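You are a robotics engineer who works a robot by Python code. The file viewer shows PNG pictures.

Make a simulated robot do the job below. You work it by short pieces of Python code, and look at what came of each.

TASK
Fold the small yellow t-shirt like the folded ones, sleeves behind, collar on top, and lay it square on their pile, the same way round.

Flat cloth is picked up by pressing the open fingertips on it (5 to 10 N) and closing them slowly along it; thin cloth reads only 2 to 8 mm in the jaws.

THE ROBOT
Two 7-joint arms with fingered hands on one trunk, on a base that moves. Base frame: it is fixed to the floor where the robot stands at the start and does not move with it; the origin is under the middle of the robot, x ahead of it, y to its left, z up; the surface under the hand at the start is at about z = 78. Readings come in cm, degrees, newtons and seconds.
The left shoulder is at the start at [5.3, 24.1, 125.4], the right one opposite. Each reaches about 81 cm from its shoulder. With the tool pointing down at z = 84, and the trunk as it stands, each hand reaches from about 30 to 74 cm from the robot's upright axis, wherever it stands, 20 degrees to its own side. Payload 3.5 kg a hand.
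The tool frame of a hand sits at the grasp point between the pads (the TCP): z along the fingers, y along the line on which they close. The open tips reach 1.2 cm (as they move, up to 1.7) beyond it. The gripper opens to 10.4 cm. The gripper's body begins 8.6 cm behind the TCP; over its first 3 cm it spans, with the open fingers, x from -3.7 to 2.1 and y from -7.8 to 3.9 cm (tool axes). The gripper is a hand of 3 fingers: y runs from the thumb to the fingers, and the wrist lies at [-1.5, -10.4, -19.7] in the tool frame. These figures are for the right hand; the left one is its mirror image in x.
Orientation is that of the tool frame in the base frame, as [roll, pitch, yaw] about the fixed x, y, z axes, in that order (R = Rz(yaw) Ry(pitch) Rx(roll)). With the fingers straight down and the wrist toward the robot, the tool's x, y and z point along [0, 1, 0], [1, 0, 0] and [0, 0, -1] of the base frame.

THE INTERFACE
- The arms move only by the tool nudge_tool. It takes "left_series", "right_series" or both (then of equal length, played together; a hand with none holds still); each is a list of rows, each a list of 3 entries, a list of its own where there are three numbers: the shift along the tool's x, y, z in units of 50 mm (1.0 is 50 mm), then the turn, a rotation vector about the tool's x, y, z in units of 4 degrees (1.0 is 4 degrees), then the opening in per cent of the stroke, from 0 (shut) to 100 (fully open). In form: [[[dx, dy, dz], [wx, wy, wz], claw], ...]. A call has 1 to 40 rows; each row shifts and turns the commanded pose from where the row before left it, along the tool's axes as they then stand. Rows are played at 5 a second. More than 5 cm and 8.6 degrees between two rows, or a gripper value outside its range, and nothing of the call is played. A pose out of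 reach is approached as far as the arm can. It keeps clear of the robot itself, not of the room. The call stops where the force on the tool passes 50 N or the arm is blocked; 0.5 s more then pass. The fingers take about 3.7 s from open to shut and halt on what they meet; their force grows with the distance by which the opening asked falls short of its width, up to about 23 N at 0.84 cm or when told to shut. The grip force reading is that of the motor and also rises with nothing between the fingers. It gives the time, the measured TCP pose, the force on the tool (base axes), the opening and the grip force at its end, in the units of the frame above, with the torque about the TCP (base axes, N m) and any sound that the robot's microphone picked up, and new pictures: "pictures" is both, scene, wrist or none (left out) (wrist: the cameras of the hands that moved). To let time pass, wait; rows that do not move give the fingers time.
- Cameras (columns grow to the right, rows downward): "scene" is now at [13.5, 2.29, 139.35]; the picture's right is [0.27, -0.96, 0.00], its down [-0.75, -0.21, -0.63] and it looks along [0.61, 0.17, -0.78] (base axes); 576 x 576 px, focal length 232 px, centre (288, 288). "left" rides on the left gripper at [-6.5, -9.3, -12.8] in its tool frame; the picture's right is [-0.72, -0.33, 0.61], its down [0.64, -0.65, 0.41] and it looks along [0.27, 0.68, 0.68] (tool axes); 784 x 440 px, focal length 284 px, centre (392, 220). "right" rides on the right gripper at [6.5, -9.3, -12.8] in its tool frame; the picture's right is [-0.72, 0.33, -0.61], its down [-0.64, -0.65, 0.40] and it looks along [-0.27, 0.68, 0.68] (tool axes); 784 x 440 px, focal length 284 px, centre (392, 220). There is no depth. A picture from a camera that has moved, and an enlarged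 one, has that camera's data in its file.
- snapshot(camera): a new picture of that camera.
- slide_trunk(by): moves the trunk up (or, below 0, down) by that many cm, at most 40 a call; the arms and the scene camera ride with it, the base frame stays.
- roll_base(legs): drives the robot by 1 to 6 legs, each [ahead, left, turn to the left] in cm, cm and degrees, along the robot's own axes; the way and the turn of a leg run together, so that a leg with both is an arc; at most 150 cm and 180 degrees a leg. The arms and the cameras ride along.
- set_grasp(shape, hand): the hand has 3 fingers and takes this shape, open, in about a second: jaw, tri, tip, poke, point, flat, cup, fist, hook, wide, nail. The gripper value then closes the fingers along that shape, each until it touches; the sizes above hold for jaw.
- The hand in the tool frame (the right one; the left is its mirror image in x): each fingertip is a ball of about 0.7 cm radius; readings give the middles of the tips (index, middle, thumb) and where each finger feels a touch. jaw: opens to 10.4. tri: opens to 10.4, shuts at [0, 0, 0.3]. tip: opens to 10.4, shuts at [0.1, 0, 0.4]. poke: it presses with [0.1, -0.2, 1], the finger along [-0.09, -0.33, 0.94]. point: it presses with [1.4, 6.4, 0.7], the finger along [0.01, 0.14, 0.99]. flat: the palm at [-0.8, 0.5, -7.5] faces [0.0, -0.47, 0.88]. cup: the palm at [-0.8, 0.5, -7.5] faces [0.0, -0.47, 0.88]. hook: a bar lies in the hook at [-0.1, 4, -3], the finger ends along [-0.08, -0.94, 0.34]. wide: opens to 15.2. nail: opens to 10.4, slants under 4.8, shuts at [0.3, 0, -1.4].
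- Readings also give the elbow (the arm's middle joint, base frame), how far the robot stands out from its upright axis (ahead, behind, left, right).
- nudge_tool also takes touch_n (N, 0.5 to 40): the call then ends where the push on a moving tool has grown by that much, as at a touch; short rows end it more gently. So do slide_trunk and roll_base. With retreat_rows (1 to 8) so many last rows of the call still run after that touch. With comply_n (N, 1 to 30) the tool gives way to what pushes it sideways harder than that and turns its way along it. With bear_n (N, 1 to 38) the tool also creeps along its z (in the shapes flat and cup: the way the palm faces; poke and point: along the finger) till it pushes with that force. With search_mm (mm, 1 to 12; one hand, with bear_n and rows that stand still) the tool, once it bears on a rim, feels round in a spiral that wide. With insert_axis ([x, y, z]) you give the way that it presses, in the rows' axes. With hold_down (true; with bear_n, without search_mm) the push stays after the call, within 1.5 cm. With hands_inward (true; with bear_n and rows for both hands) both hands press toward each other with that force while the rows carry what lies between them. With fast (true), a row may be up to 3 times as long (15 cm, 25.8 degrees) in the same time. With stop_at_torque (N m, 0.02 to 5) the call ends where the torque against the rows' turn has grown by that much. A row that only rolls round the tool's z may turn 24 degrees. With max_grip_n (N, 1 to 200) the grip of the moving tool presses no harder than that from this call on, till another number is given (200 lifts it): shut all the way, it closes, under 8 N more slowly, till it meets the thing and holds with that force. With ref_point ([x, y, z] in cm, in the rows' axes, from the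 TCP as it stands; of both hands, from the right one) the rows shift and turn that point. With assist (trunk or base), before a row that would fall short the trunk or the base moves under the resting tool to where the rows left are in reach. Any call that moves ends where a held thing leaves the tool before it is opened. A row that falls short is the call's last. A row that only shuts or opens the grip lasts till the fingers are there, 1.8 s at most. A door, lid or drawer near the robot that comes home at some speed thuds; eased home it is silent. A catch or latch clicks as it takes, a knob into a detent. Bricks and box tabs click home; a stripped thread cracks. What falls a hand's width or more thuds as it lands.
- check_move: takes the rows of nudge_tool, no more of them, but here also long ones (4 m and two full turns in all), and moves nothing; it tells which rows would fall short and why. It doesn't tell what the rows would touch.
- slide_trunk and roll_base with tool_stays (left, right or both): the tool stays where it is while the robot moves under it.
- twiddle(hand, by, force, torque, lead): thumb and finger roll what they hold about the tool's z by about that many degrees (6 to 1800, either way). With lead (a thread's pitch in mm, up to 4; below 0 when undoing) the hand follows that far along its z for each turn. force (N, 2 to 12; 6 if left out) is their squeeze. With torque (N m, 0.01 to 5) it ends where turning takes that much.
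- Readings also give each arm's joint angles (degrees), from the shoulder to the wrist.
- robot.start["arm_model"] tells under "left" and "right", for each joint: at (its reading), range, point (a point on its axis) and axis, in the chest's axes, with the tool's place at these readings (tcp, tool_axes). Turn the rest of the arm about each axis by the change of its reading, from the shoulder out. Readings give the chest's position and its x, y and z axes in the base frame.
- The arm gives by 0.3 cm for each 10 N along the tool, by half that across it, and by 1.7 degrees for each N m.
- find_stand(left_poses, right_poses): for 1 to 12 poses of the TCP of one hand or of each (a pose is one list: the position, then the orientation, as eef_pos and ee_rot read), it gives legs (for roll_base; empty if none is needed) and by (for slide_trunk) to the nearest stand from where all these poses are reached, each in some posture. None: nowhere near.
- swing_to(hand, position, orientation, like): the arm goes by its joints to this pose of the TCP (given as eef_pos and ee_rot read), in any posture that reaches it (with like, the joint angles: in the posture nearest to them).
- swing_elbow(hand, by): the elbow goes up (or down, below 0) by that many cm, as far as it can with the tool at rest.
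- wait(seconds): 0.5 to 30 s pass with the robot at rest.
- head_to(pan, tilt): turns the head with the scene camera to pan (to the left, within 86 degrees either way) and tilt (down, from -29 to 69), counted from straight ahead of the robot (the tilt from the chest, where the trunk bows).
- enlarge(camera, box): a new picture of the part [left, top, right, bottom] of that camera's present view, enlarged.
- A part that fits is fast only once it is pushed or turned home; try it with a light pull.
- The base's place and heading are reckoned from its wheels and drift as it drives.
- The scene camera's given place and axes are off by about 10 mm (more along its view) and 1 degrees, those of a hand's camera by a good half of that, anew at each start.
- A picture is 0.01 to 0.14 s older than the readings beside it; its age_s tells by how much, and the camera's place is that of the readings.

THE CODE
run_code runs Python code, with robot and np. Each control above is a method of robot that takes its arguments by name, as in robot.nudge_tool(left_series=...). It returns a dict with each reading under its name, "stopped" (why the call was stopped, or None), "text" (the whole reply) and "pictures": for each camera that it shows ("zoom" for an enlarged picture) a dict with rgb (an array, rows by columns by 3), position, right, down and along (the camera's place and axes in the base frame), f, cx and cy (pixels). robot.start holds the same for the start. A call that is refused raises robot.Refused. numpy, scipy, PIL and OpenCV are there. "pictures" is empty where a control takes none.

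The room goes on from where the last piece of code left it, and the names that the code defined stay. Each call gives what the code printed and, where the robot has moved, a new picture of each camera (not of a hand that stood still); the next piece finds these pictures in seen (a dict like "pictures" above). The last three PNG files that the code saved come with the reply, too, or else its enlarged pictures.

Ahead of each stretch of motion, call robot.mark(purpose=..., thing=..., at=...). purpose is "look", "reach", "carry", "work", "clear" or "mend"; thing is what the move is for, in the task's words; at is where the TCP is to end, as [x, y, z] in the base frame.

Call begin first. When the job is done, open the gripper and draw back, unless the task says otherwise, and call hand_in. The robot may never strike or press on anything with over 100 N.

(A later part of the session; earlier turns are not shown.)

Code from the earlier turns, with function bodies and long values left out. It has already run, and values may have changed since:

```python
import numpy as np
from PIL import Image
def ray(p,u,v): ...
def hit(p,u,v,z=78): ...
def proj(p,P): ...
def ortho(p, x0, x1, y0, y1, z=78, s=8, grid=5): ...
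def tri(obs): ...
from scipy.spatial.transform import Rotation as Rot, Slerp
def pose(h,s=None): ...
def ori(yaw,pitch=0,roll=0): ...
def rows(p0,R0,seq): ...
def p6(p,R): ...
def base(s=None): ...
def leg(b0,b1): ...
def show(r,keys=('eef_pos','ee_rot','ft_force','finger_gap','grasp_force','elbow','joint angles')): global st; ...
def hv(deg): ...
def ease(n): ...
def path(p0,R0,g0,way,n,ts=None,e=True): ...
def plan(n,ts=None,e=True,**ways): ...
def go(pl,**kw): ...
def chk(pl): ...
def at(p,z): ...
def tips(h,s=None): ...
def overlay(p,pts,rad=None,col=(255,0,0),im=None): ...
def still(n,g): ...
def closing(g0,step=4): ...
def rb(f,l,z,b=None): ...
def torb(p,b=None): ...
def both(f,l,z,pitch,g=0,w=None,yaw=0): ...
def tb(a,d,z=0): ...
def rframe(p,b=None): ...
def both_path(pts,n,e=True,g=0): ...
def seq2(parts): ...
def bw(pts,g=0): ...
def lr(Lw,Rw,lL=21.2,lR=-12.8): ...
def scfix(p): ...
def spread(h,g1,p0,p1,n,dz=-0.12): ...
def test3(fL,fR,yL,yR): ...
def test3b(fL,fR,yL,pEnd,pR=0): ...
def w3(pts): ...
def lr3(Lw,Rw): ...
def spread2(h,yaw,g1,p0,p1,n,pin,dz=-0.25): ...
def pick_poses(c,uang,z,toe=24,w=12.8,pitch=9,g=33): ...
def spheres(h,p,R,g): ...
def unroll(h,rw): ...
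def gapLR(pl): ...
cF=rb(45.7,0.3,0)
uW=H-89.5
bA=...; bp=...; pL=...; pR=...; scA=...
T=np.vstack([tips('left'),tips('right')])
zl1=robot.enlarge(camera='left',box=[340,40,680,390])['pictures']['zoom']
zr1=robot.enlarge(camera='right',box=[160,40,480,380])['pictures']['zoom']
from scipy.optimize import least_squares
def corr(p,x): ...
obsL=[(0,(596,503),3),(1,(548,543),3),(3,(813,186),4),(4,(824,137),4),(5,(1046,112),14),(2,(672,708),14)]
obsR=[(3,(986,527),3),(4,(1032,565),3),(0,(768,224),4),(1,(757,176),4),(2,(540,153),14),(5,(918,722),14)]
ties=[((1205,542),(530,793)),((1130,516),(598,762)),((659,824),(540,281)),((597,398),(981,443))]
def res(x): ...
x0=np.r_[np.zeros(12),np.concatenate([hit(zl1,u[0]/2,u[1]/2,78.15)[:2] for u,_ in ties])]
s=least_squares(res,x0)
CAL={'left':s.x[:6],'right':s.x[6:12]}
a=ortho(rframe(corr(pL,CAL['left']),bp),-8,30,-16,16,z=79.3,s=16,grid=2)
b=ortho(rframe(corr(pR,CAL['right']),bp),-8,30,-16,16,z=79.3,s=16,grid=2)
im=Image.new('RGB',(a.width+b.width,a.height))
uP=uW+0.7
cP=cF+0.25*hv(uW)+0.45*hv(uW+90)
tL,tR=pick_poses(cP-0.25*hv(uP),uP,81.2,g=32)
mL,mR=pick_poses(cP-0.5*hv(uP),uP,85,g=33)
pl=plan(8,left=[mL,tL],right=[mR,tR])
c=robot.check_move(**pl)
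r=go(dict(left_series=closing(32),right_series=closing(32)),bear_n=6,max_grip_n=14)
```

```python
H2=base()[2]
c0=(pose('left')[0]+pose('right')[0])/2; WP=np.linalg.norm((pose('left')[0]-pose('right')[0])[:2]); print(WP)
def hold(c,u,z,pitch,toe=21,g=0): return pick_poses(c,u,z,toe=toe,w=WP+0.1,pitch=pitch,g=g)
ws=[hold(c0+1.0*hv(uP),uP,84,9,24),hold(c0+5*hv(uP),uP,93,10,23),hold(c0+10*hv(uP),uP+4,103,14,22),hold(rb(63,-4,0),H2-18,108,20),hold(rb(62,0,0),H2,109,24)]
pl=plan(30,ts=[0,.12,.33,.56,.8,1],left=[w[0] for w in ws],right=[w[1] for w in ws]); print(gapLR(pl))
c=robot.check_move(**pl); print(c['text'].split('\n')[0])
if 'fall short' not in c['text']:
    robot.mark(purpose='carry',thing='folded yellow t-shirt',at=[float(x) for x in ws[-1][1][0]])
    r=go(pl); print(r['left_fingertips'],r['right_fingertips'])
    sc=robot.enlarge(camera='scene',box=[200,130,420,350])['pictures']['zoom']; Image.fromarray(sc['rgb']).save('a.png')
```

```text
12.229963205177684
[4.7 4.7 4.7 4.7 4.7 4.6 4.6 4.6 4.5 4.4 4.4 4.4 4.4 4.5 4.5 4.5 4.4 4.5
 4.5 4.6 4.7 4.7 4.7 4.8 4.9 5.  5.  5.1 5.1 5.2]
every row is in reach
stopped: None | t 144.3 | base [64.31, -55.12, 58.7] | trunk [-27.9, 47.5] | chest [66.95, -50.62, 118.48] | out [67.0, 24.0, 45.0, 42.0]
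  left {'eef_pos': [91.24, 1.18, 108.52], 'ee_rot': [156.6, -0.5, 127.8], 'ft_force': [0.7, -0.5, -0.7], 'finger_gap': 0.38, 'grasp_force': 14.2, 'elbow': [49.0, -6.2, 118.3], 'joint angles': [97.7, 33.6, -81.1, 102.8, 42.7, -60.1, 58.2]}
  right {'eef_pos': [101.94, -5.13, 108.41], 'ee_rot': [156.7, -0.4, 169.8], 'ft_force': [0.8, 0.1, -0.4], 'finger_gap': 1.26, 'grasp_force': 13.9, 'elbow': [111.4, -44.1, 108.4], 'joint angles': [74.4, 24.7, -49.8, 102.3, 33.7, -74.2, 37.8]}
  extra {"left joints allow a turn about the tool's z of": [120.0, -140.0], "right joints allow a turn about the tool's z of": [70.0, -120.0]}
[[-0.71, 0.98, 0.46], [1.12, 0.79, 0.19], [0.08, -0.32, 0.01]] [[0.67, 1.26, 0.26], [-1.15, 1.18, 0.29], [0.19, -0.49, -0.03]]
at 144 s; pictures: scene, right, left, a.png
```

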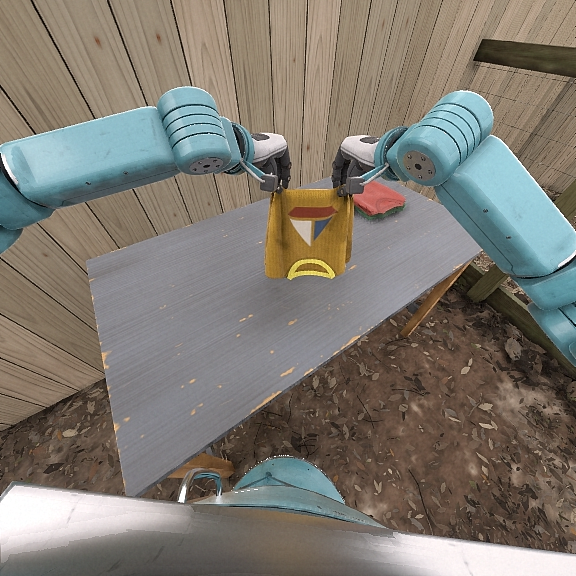

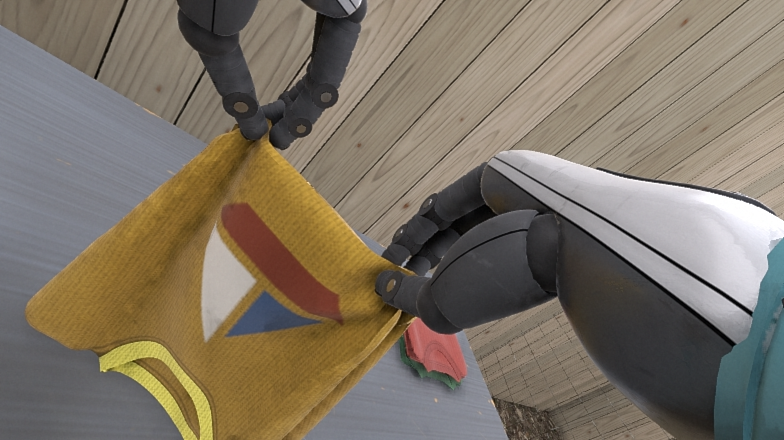

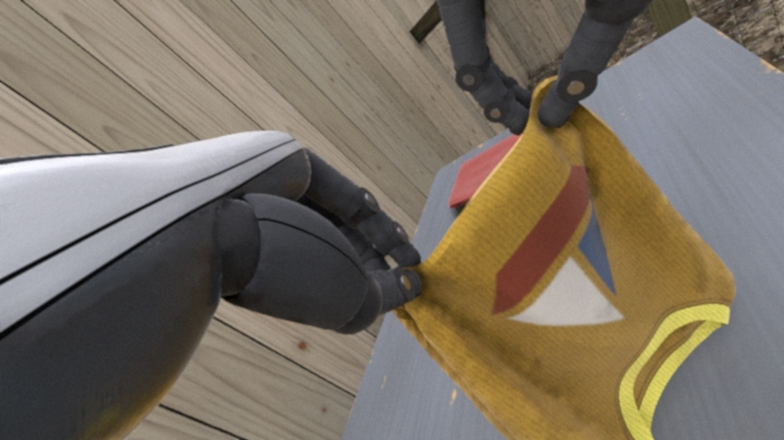

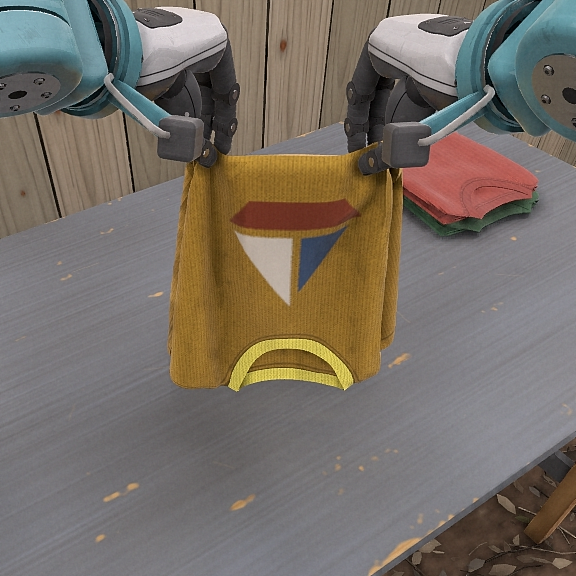

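```python
def scw(p,b):
    q=dict(p); q['position']=np.array(p['position'])-1.6*hv(b[2])-0.7*hv(b[2]+90); return q
qA=scw(scA,bA); qB=scw(sc,base())
for zz in (81.5,82.3):
    P={n:hit(qA,u,v,zz) for n,(u,v) in dict(f1=(123,104),f2=(403,146),c1=(280,370),c2=(477,404),s1=(192,316),s2=(542,380)).items()}
    print(zz,{k:v.round(1)[:2].tolist() for k,v in P.items()})
    ax=(P['f1']+P['f2'])/2-(P['c1']+P['c2'])/2; print('axis',np.degrees(np.arctan2(ax[1],ax[0])),np.linalg.norm(ax),'fold dir',np.degrees(np.arctan2(*(P['f2']-P['f1'])[1::-1])))
print('green',[hit(qA,u,v,z).round(1) for u,v,z in [(155,350,78.3),(260,393,79.3),(455,433,79.3),(523,412,79.3)]])
print('table far corner',hit(qA,454,62,78.15))
Image.fromarray(robot.enlarge(camera='right',box=[200,70,340,180])['pictures']['zoom']['rgb']).save('a.png')
Image.fromarray(robot.enlarge(camera='left',box=[340,220,480,340])['pictures']['zoom']['rgb']).save('b.png')
pL=corr(robot.snapshot(camera='left')['pictures']['left'],CAL['left']); pR=corr(robot.snapshot(camera='right')['pictures']['right'],CAL['right'])
print('collar tip R',torb(tri([(pL,728,324),(qB,347,390)])[0]).round(1),'collar tip L',torb(tri([(pR,102,372),(qB,237,391)])[0]).round(1),'sail',torb(tri([(pR,206,341),(pL,624,318)])[0]).round(1),tri([(pR,206,341),(pL,624,318)])[1])
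print(torb(pose('left')[0]),torb(pose('right')[0]))
```

```text
81.5 {'f1': [135.7, 38.3], 'f2': [154.9, 39.8], 'c1': [141.0, 13.7], 'c2': [151.7, 14.7], 's1': [136.7, 16.6], 's2': [156.1, 18.0]}
axis 92.40916644652788 24.906386088422416 fold dir 4.254254106418384
82.3 {'f1': [135.1, 37.1], 'f2': [154.0, 38.5], 'c1': [140.4, 12.9], 'c2': [150.8, 13.8], 's1': [136.1, 15.8], 's2': [155.2, 17.1]}
axis 92.40916644652786 24.51423673060432 fold dir 4.254254106418388
green [array([136.2,  16. ,  78.3]), array([141.3,  13.5,  79.3]), array([152. ,  14. ,  79.3]), array([156.5,  17.1,  79.3])]
table far corner [166.43957821  58.747388    78.15      ]
collar tip R [61.1 -8.5 82.3] collar tip L [59.5  3.5 83.1] sail [60.1 -1.  95.2] [0.06466835459905888, 0.06466835459904996]
[ 62.09668182   6.2383497  108.52      ] [ 62.2639011   -6.18252538 108.41      ]
at 145 s; pictures: a.png, b.png
```

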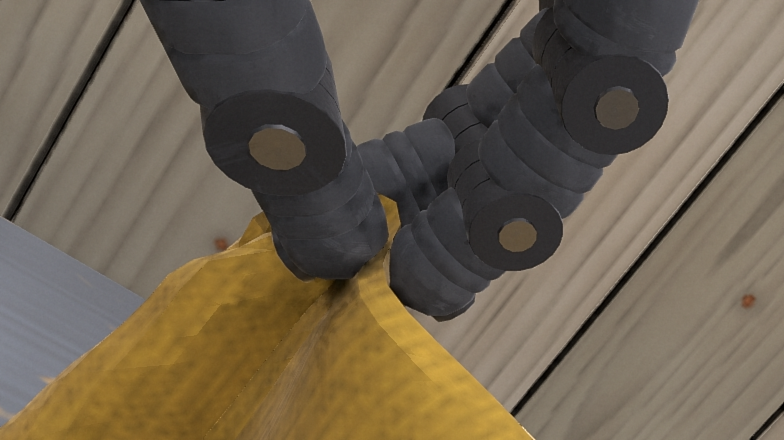

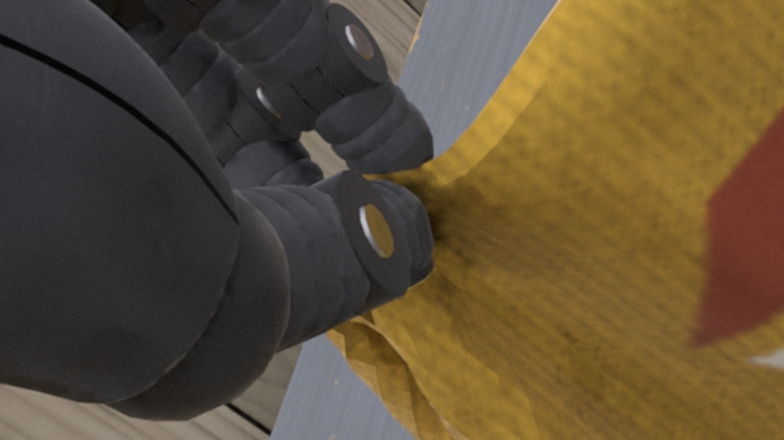

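```python
PF=np.array([144.5,37.8,0]); PA=93.3
B5=np.r_[(PF-79.5*hv(PA))[:2],PA]; B4=np.r_[(PF-82*hv(PA)+26*hv(PA+90))[:2],PA]; print(B4,B5)
robot.mark(purpose='carry',thing='folded yellow t-shirt',at=[150.7,37.0,85.0])
r=robot.roll_base(legs=[leg(base(),B4)]); show(r); print(r['left_fingertips'],r['right_fingertips'])
b4=base()
sc4=robot.enlarge(camera='scene',box=[200,130,460,390])['pictures']['zoom']; Image.fromarray(sc4['rgb']).save('a.png')
```

```text
[123.26336298 -45.56069366  93.3       ] [149.07634014 -41.56817442  93.3       ]
stopped: None | t 148.8 | base [122.9, -45.27, 92.8] | trunk [-27.9, 47.5] | chest [122.86, -40.04, 118.48] | out [67.0, 24.0, 45.0, 42.0]
  left {'eef_pos': [113.77, 16.45, 108.52], 'ee_rot': [156.6, -0.5, 162.0], 'ft_force': [0.6, 0.0, -0.5], 'finger_gap': 0.38, 'grasp_force': 13.9, 'elbow': [83.1, -13.4, 118.3], 'joint angles': [97.7, 33.5, -81.2, 102.7, 42.7, -60.1, 58.1]}
  right {'eef_pos': [126.12, 17.25, 108.42], 'ee_rot': [156.7, -0.4, -155.9], 'ft_force': [0.1, 0.8, -0.7], 'finger_gap': 1.26, 'grasp_force': 14.1, 'elbow': [156.0, -9.6, 108.4], 'joint angles': [74.4, 24.7, -49.8, 102.4, 33.7, -74.2, 37.8]}
[[-0.7, 0.9, 0.42], [1.12, 0.79, 0.19], [0.08, -0.32, 0.01]] [[0.62, 1.07, 0.3], [-1.15, 1.18, 0.29], [0.28, -0.55, -0.03]]
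at 149 s; pictures: scene, right, left, a.png
```

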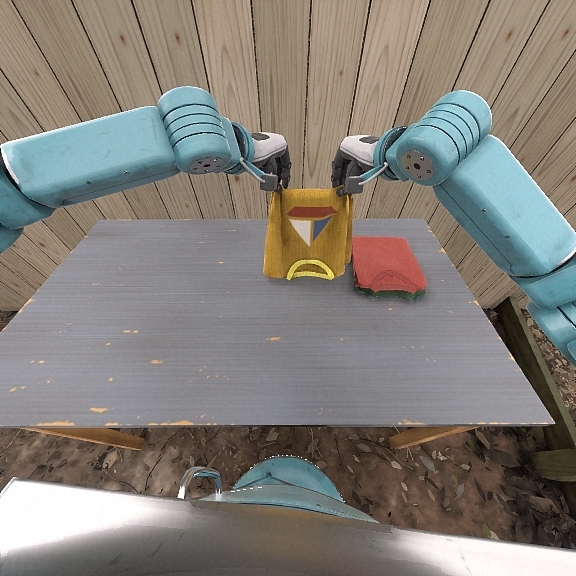

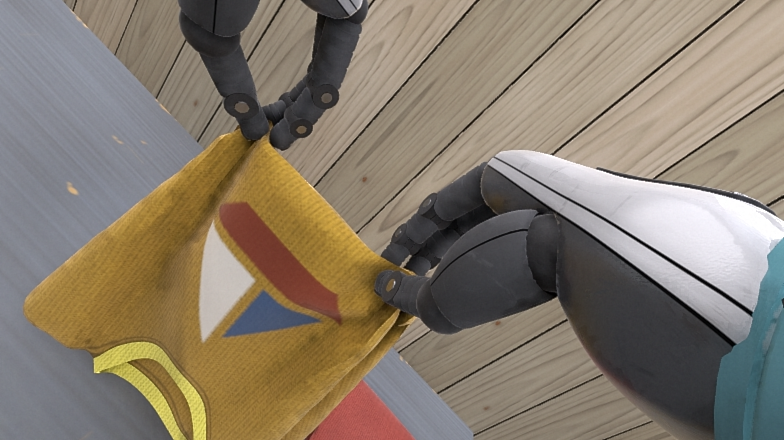

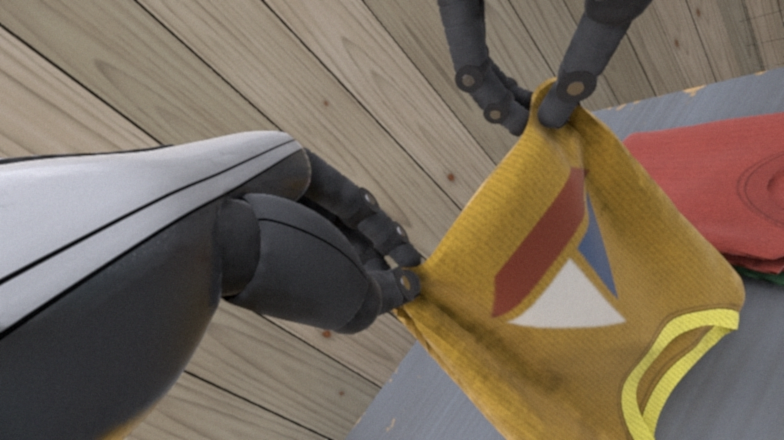

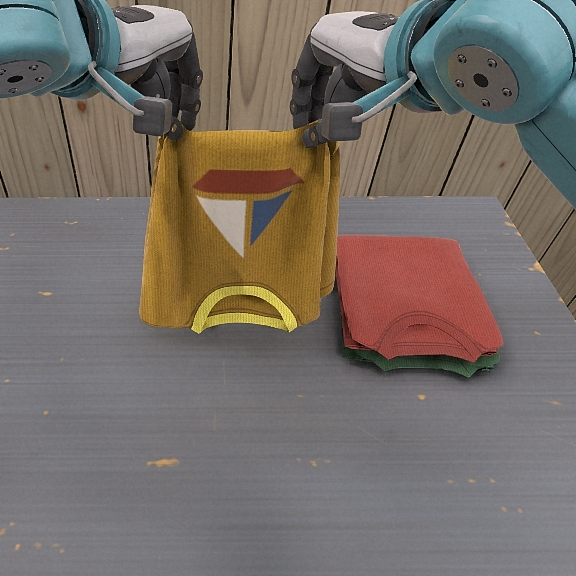

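```python
S4=robot.enlarge(camera='scene',box=[190,150,450,410])['pictures']['zoom']
S4p=robot.enlarge(camera='scene',box=[340,220,440,320])['pictures']['zoom']
L4=robot.enlarge(camera='left',box=[440,60,784,440])['pictures']['zoom']
R4=robot.enlarge(camera='right',box=[0,90,480,440])['pictures']['zoom']
def big(p,k=2): return Image.fromarray(p['rgb']).resize((p['rgb'].shape[1]*k,p['rgb'].shape[0]*k),Image.BICUBIC)
big(S4).save('a.png'); big(L4).save('b.png'); big(R4).save('c.png')
```

```text
at 150 s; pictures: a.png, b.png, c.png
```

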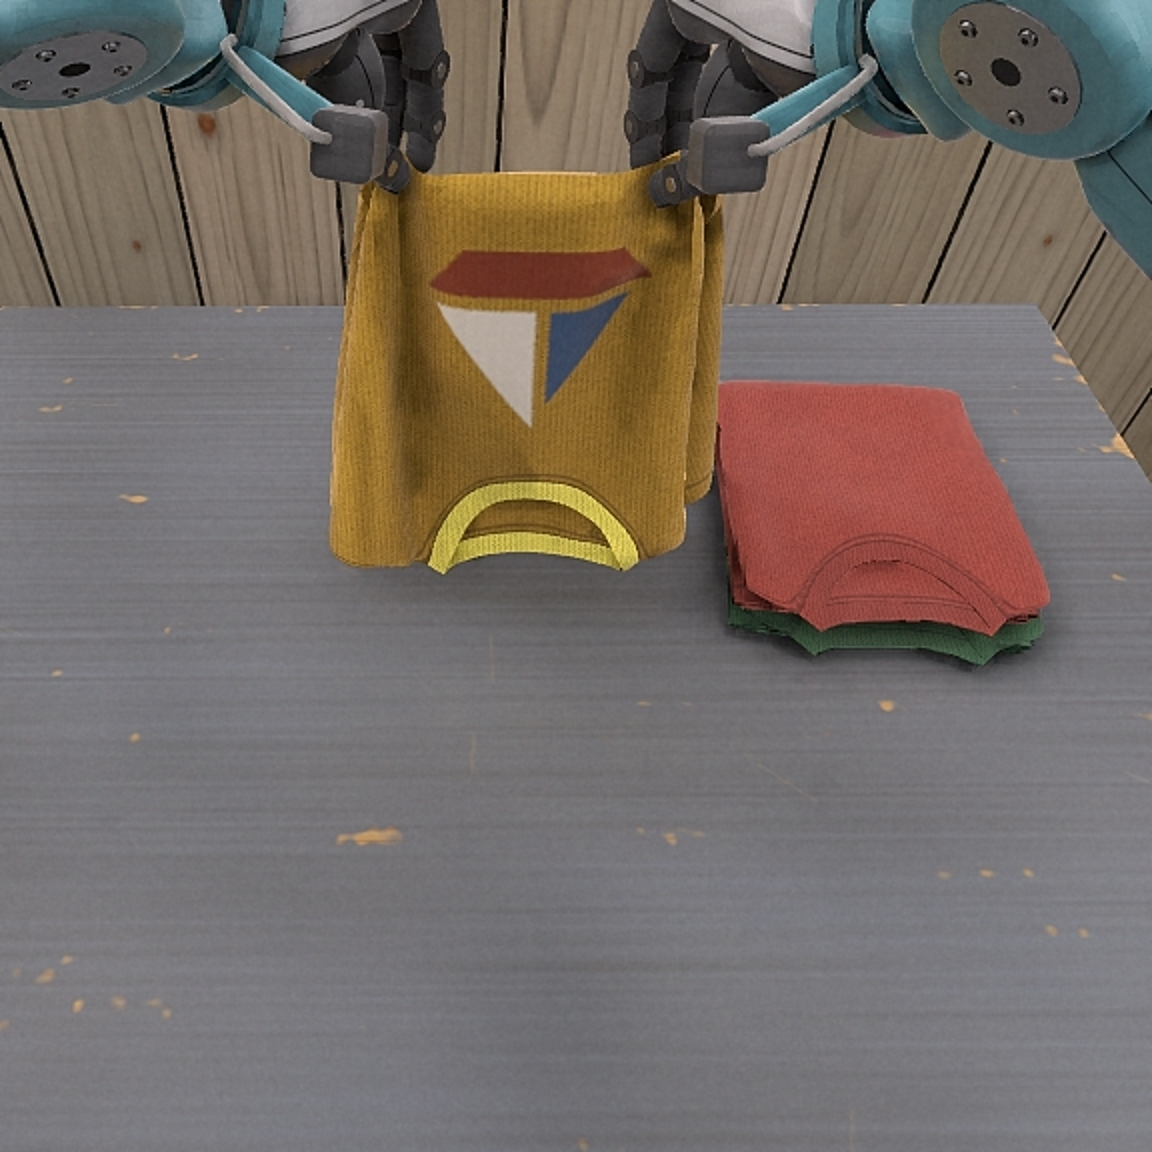

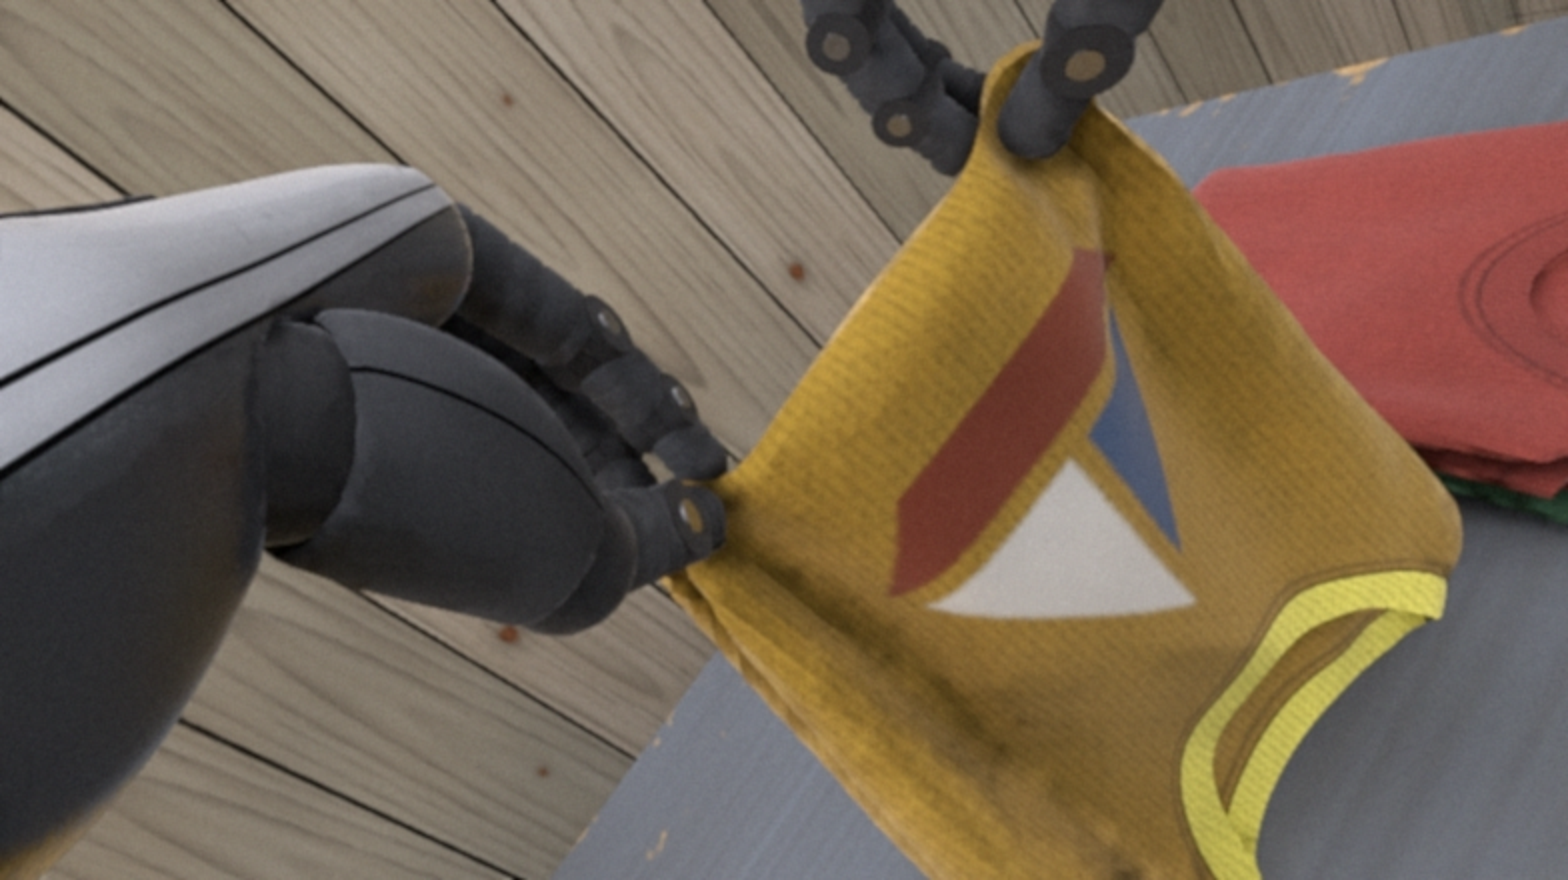

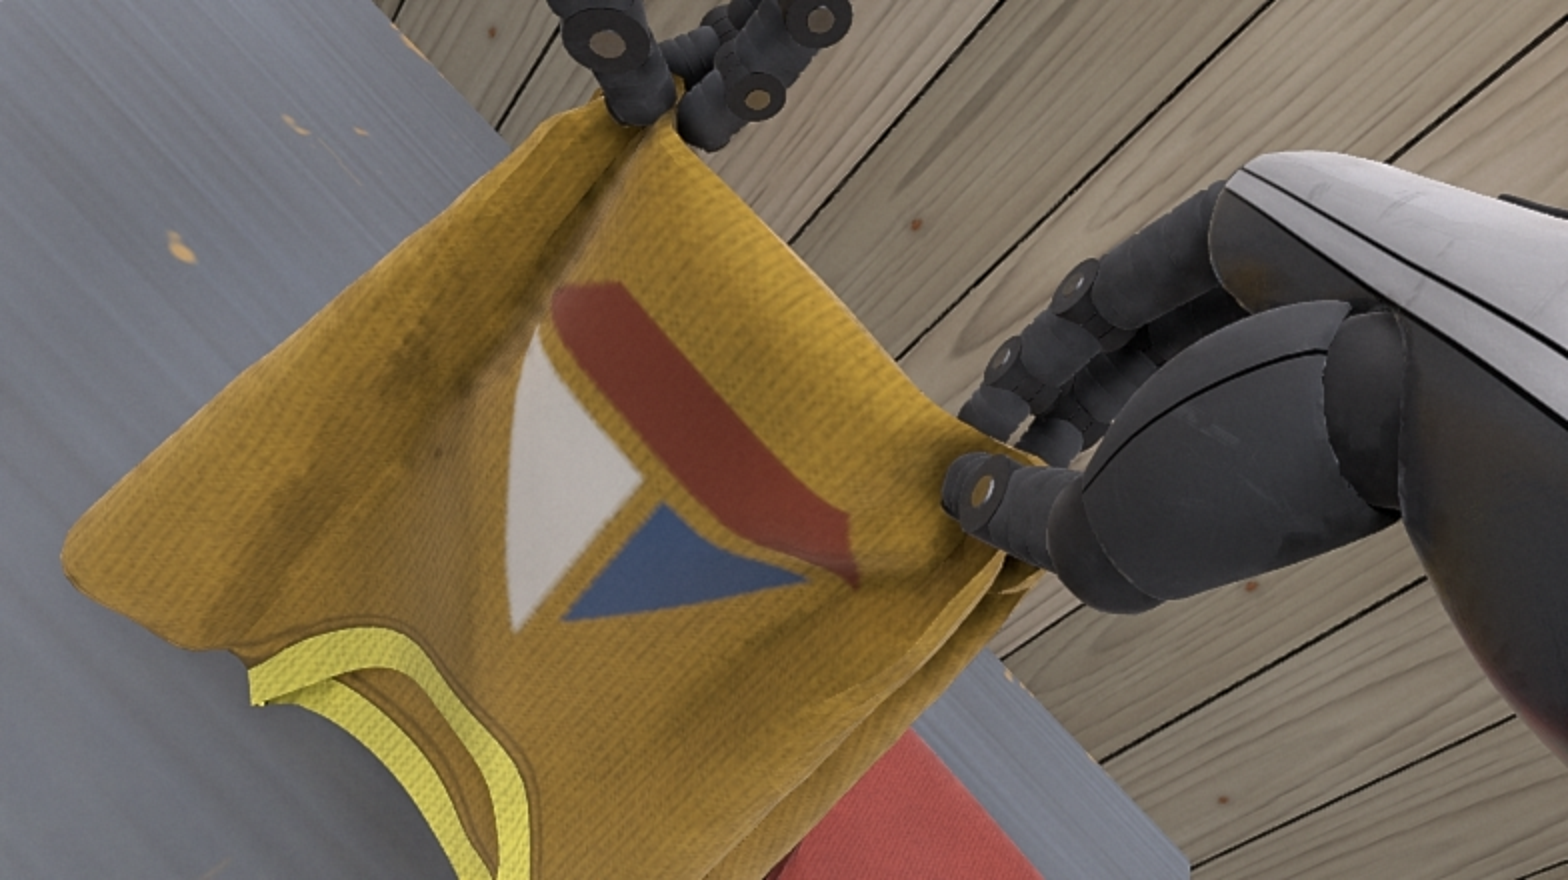

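```python
tp={'wtip':dict(S=(531,429),L=(1196,603),R=(514,633)),'win':dict(S=(535,312),L=(1071,457),R=(643,480)),
'btip':dict(S=(546,405),L=(1181,552),R=(562,620)),'bin':dict(S=(552,315),L=(1088,435),R=(664,502)),
'colR':dict(S=(623,571),L=(1441,619)),'colL':dict(S=(443,573),R=(254,706)),
'cA':dict(S=(134,498),R=(181,248)),'cB':dict(S=(51,408),R=(295,125)),'cC':dict(S=(68,380),R=(361,132)),'cD':dict(S=(185,357),L=(656,845)),'cE':dict(S=(1118,445),L=(1358,72)),'cF':dict(S=(786,307),R=(1010,676)),
'apex':dict(S=(885,561),L=(1532,293)),'foldR':dict(S=(957,392),L=(1213,173)),'hemL':dict(S=(735,606),L=(1550,497)),
'thR':dict(S=(671,187),L=(1085,66),R=(984,489)),'thL':dict(S=(391,171),L=(691,514),R=(608,44))}
cams0=dict(S=S4,L=corr(L4,CAL['left']),R=corr(R4,CAL['right']))
names=list(tp)
def cams(x): return dict(S=corr(cams0['S'],x[:6]),L=corr(cams0['L'],x[6:12]),R=corr(cams0['R'],x[12:18]))
def res2(x):
    cs=cams(x); r=[]
    for k,nm in enumerate(names):
        P=x[18+3*k:21+3*k]; sg=8 if nm in('apex','foldR','cE','hemL') else 3
        for c,uv in tp[nm].items(): r+=list((proj(cs[c],P)[0]*2-uv)/sg)
        if nm[0]=='c' and nm[1].isupper(): r.append((P[2]-78.15)/0.1)
    r+=list(x[:18]/np.array([1,1,1.6,1,1,1]+[.2,.2,.3,.4,.4,.4]*2))
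    return np.array(r)
x0=np.r_[np.zeros(18),np.concatenate([tri([(cams0[c],u/2,v/2) for c,(u,v) in tp[nm].items()])[0] for nm in names])]
s2=least_squares(res2,x0,loss='soft_l1'); print(s2.x[:18].round(2),np.abs(s2.fun).max().round(1),s2.fun.std().round(2))
CAL['scene']=s2.x[:6]
for k,nm in enumerate(names): print(nm,torb(s2.x[18+3*k:21+3*k]).round(1))
Sp=rframe(corr(S4p,CAL['scene']))
ortho(Sp,52,90,-42,-8,z=82.0,s=22,grid=2).save('a.png')
Sx=rframe(corr(S4,CAL['scene']))
print('table edge',[hit(rframe(corr(robot.snapshot(camera='scene')['pictures']['scene'],CAL['scene'])),u,v,78.15).round(1) for u,v in [(100,425),(300,424),(554,423)]])
```

```text
[ 0.76  0.12 -0.24 -0.76 -0.51  0.12 -0.01  0.1  -0.1  -0.06 -0.03 -0.14
  0.06  0.02  0.11 -0.13  0.27  0.01] 0.8 0.22
wtip [60.4 -1.1 94.8]
win [ 60.3  -0.9 102.3]
btip [60.6 -1.8 96.4]
bin [ 60.4  -1.7 102.2]
colR [60.3 -7.7 83.7]
colL [59.9  3.7 82.7]
cA [69.5 28.  78.2]
cB [79.  37.7 78.2]
cC [82.7 37.4 78.2]
cD [86.7 28.4 78.1]
cE [ 82.  -47.1  78.1]
cF [ 98.4 -23.7  78.2]
apex [ 65.5 -25.6  80.2]
foldR [ 83.3 -34.   81.3]
hemL [ 61.3 -15.5  79.9]
thR [ 59.9  -6.3 109.3]
thL [ 60.1   6.  109.4]
table edge [array([20.9, 39.3, 78.2]), array([25. , -1.5, 78.2]), array([ 30. , -52.8,  78.2])]
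at 150 s; pictures: a.png
```

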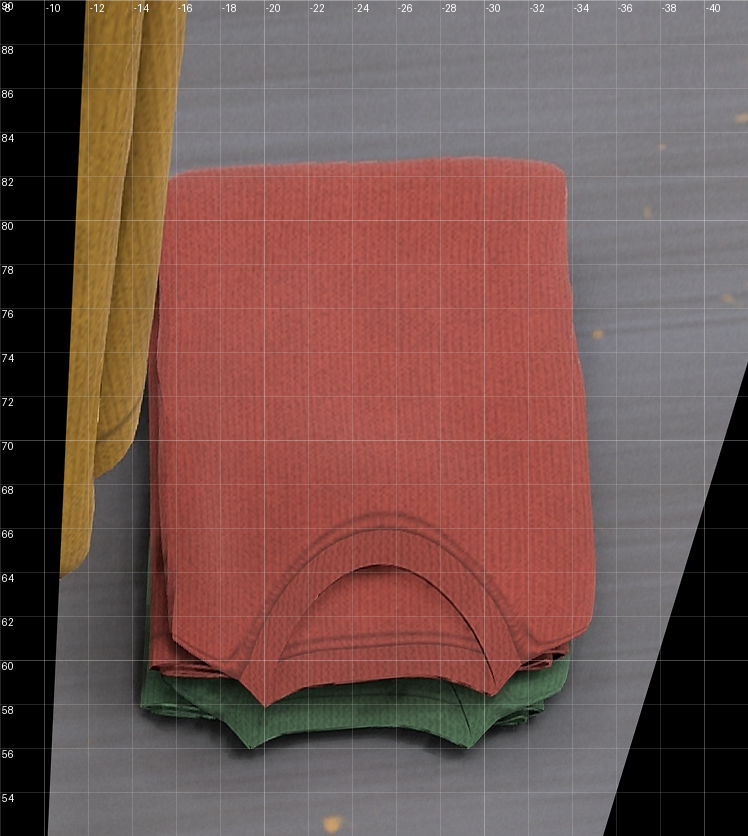

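```python
pileFold=rb(83.5,-24.8,81.5,b4); pileCol=rb(58.6,-25.4,81.5,b4); pileAx=b4[2]+1.5
H5=base()[2]
ws=[hold(rb(50.2,0,0),H5,108.0,24,toe=19)]
pl=plan(12,left=[w[0] for w in ws],right=[w[1] for w in ws]); print(gapLR(pl))
c=robot.check_move(**pl); print(c['text'].split('\n')[0])
if 'fall short' not in c['text']:
    r=go(pl)
    if r['stopped'] is None:
        r=robot.roll_base(legs=[[3.8,-25.2,0.0]]); show(r)
        print('pile fold',torb(pileFold).round(1),'collar',torb(pileCol).round(1),'axis',pileAx-base()[2])
        r=robot.slide_trunk(by=-12,tool_stays='both'); show(r); print(r['left_fingertips'],r['right_fingertips'],torb(pose('left')[0]),torb(pose('right')[0]))
        sc=robot.enlarge(camera='scene',box=[160,110,460,410])['pictures']['zoom']; Image.fromarray(sc['rgb']).save('a.png')
```

```text
[5.1 5.  4.9 4.8 4.7 4.6 4.5 4.4 4.3 4.2 4.1 4.1]
every row is in reach
stopped: None | t 152.9 | base [122.93, -45.26, 92.8] | trunk [-27.9, 47.5] | chest [122.93, -40.0, 118.5] | out [54.0, 24.0, 48.0, 44.0]
  left {'eef_pos': [114.33, 4.57, 108.0], 'ee_rot': [156.0, -0.1, 163.6], 'ft_force': [0.7, 0.6, -0.9], 'finger_gap': 0.38, 'grasp_force': 14.0, 'elbow': [80.5, -15.2, 117.8], 'joint angles': [96.2, 39.6, -79.7, 131.5, 36.4, -78.9, 74.5]}
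  right {'eef_pos': [126.69, 5.21, 107.93], 'ee_rot': [156.2, -0.1, -158.2], 'ft_force': [0.3, 0.5, -0.2], 'finger_gap': 1.26, 'grasp_force': 13.8, 'elbow': [157.8, -11.2, 106.1], 'joint angles': [68.6, 28.2, -50.3, 131.4, 27.4, -94.2, 52.2]}
  extra {"left joints allow a turn about the tool's z of": [230.0, -100.0], "right joints allow a turn about the tool's z of": [30.0, -230.0]}
stopped: None | t 155.1 | base [147.97, -40.36, 93.3] | trunk [-27.9, 47.5] | chest [147.5, -34.99, 118.5] | out [54.0, 24.0, 48.0, 44.0]
  left {'eef_pos': [138.95, 9.63, 107.98], 'ee_rot': [156.1, -0.1, 163.5], 'ft_force': [0.2, 0.2, -0.3], 'finger_gap': 0.38, 'grasp_force': 13.8, 'elbow': [105.0, -10.2, 117.8], 'joint angles': [96.2, 39.5, -79.7, 131.3, 36.5, -78.8, 74.4]}
  right {'eef_pos': [151.27, 10.24, 107.93], 'ee_rot': [156.2, -0.1, -158.2], 'ft_force': [0.4, 0.7, -0.1], 'finger_gap': 1.26, 'grasp_force': 13.9, 'elbow': [182.4, -6.2, 106.1], 'joint angles': [68.6, 28.2, -50.2, 131.3, 27.5, -94.1, 52.1]}
pile fold [79.8 -0.2 81.5] collar [54.9 -0.6 81.5] axis 1.0
stopped: None | t 157.7 | base [148.02, -40.35, 93.3] | trunk [-15.9, 59.5] | chest [147.28, -30.62, 106.53] | out [54.0, 24.0, 47.0, 39.0]
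  left {'eef_pos': [138.94, 9.62, 108.06], 'ee_rot': [156.1, -0.1, 163.5], 'ft_force': [0.5, 0.4, -0.4], 'finger_gap': 0.38, 'grasp_force': 13.7, 'elbow': [106.2, -5.6, 112.4], 'joint angles': [117.0, 36.0, -64.9, 130.4, 59.0, -91.1, 71.0]}
  right {'eef_pos': [151.28, 10.18, 108.03], 'ee_rot': [156.2, -0.1, -158.2], 'ft_force': [0.7, 0.6, -0.5], 'finger_gap': 1.26, 'grasp_force': 14.0, 'elbow': [177.5, 2.0, 102.0], 'joint angles': [93.2, 18.4, -38.5, 130.4, 43.3, -114.8, 53.1]}
[[-0.7, 0.9, 0.42], [1.12, 0.79, 0.19], [0.08, -0.32, 0.01]] [[0.62, 1.07, 0.3], [-1.15, 1.18, 0.29], [0.23, -0.49, -0.05]] [ 50.40982194   6.18846927 108.06      ] [ 50.25855327  -6.1633046  108.03      ]
at 158 s; pictures: scene, right, left, a.png
```

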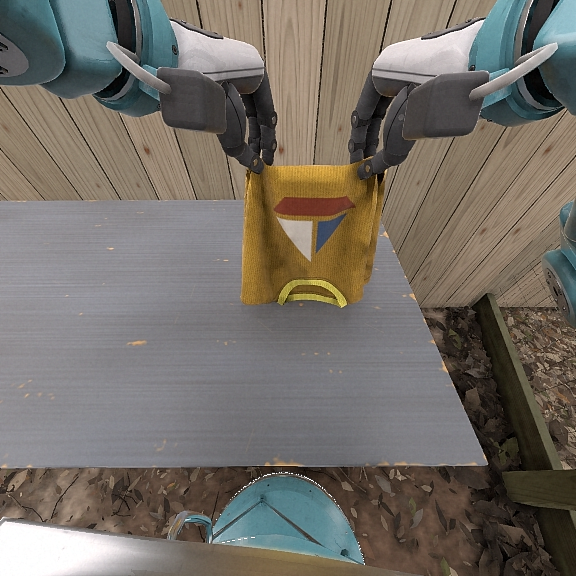

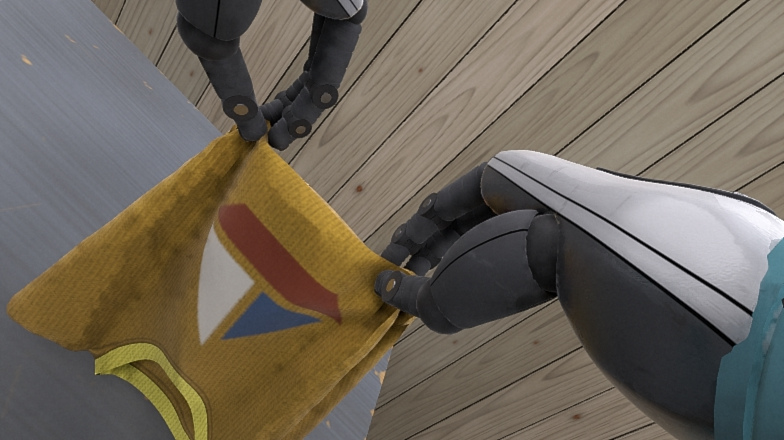

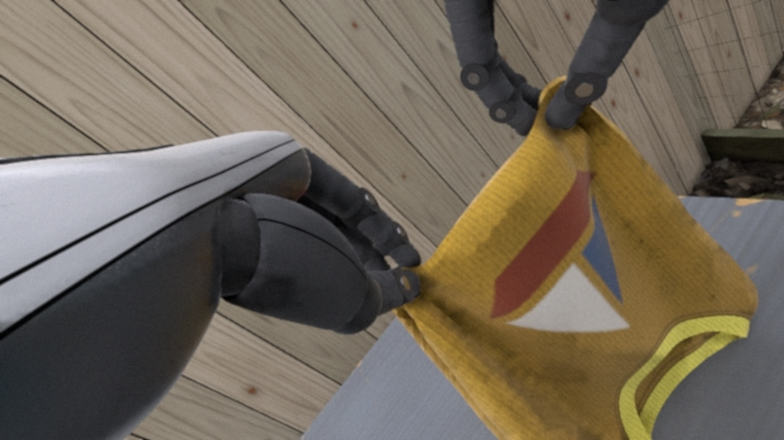

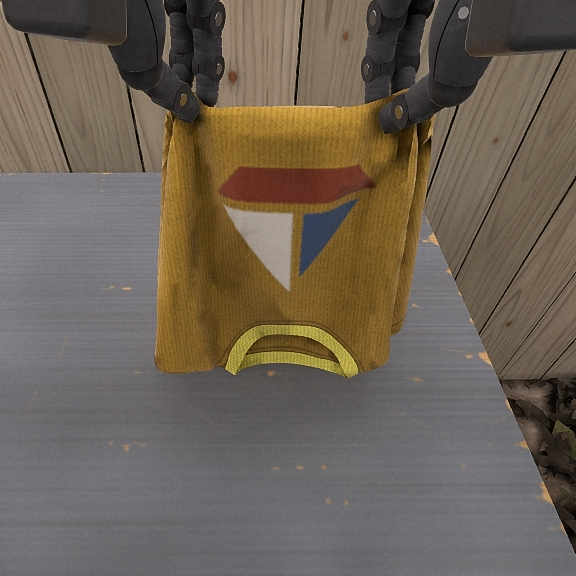

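```python
qa=corr(S4,CAL['scene']); qb=corr(sc,CAL['scene']); ds=[]
for a,b in [((886,706),(270,373)),((670,839),(127,447)),((987,874),(299,467)),((1051,931),(329,501)),((134+0,498+0),None)]:
    if b is None: continue
    A=hit(qa,a[0]/2,a[1]/2,78.15); B=hit(qb,*b,78.15); ds.append(torb(B)-torb(A)); print(torb(A).round(1),torb(B).round(1))
dd=np.mean(ds,0); print(dd)
H6=base()[2]; hh=pileAx-1.8
pf=pileFold+dd[0]*hv(H6)+dd[1]*hv(H6+90); pc=pileCol+dd[0]*hv(H6)+dd[1]*hv(H6+90)
def onax(s,z,pitch,toe=19,g=0,side=0.15):
    """s: distance along the pile's axis from its collar tips"""
    c=pc+s*hv(pileAx)+side*hv(pileAx+90); return hold(c,hh,z,pitch,toe=toe,g=g)
lay1=[onax(-4.2,104.4,24),onax(0.6,103.0,24),onax(6,101.0,23),onax(11.8,98.0,21),onax(16.8,93.6,18)]
lay2=[onax(20.4,88.8,14),onax(22.6,85.6,11),onax(23.3,84.6,10)]
ws=lay1+lay2
c=robot.check_move(left_series=rows(*pose('left'),[w[0] for w in ws]+[onax(25.5,84,10)[0]]),right_series=rows(*pose('right'),[w[1] for w in ws]+[onax(25.5,84,10)[1]])); print(c['text'])
print(torb(pc),torb(pf))
```

```text
[51.6  0.1 78.2] [51.8  0.2 78.2]
[41.2 14.2 78.2] [41.4 14.3 78.2]
[40.5 -3.3 78.2] [40.7 -3.2 78.2]
[37.4 -6.  78.2] [37.6 -6.1 78.2]
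[0.17071429 0.03766717 0.        ]
every row is in reach
left fingertips at the last pose, as now bent (base frame): [[138.0, 40.5, 83.7], [136.3, 40.9, 83.9], [137.0, 39.6, 83.8]]
right fingertips at the last pose, as now bent (base frame): [[148.4, 41.3, 83.8], [150.0, 42.0, 83.8], [149.4, 39.9, 83.8]]
[55.0809956  -0.51117921 81.5       ] [79.98528341 -0.12849279 81.5       ]
at 158 s; pictures: scene
```

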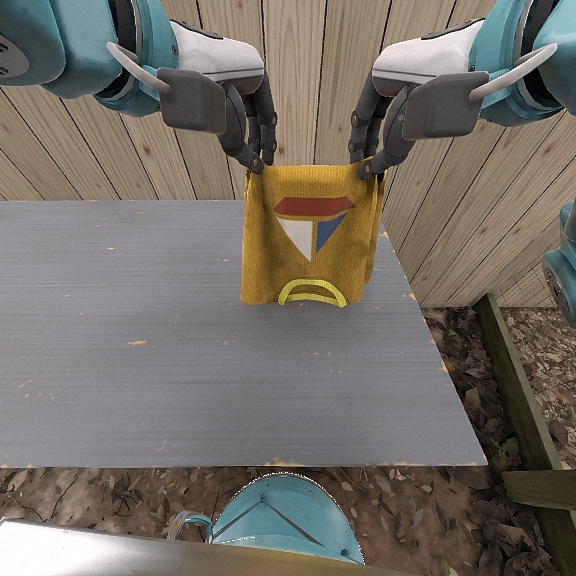

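```python
cs=cams(s2.x)
for nm,o in dict(leftCorner=[('S',337,558),('R',64,562)],rightCorner=[('S',684,540),('L',1460,535)],leftShoulderKink=[('S',410,565),('R',200,648)]).items():
    P,e=tri([(cs[c],u/2,v/2) for c,u,v in o]); print(nm,torb(P,b4).round(1),np.round(e,2))
S6=robot.enlarge(camera='scene',box=[220,140,400,320])['pictures']['zoom']; big(S6).save('a.png')
R6=robot.enlarge(camera='right',box=[0,100,460,440])['pictures']['zoom']; big(R6).save('b.png')
L6=robot.enlarge(camera='left',box=[360,60,784,440])['pictures']['zoom']; big(L6).save('c.png')
```

```text
leftCorner [57.5  9.8 86. ] [0.3 0.3]
rightCorner [ 60.7 -10.6  85.9] [0.62 0.62]
leftShoulderKink [59.1  5.8 84.3] [0.06 0.06]
at 158 s; pictures: a.png, b.png, c.png
```

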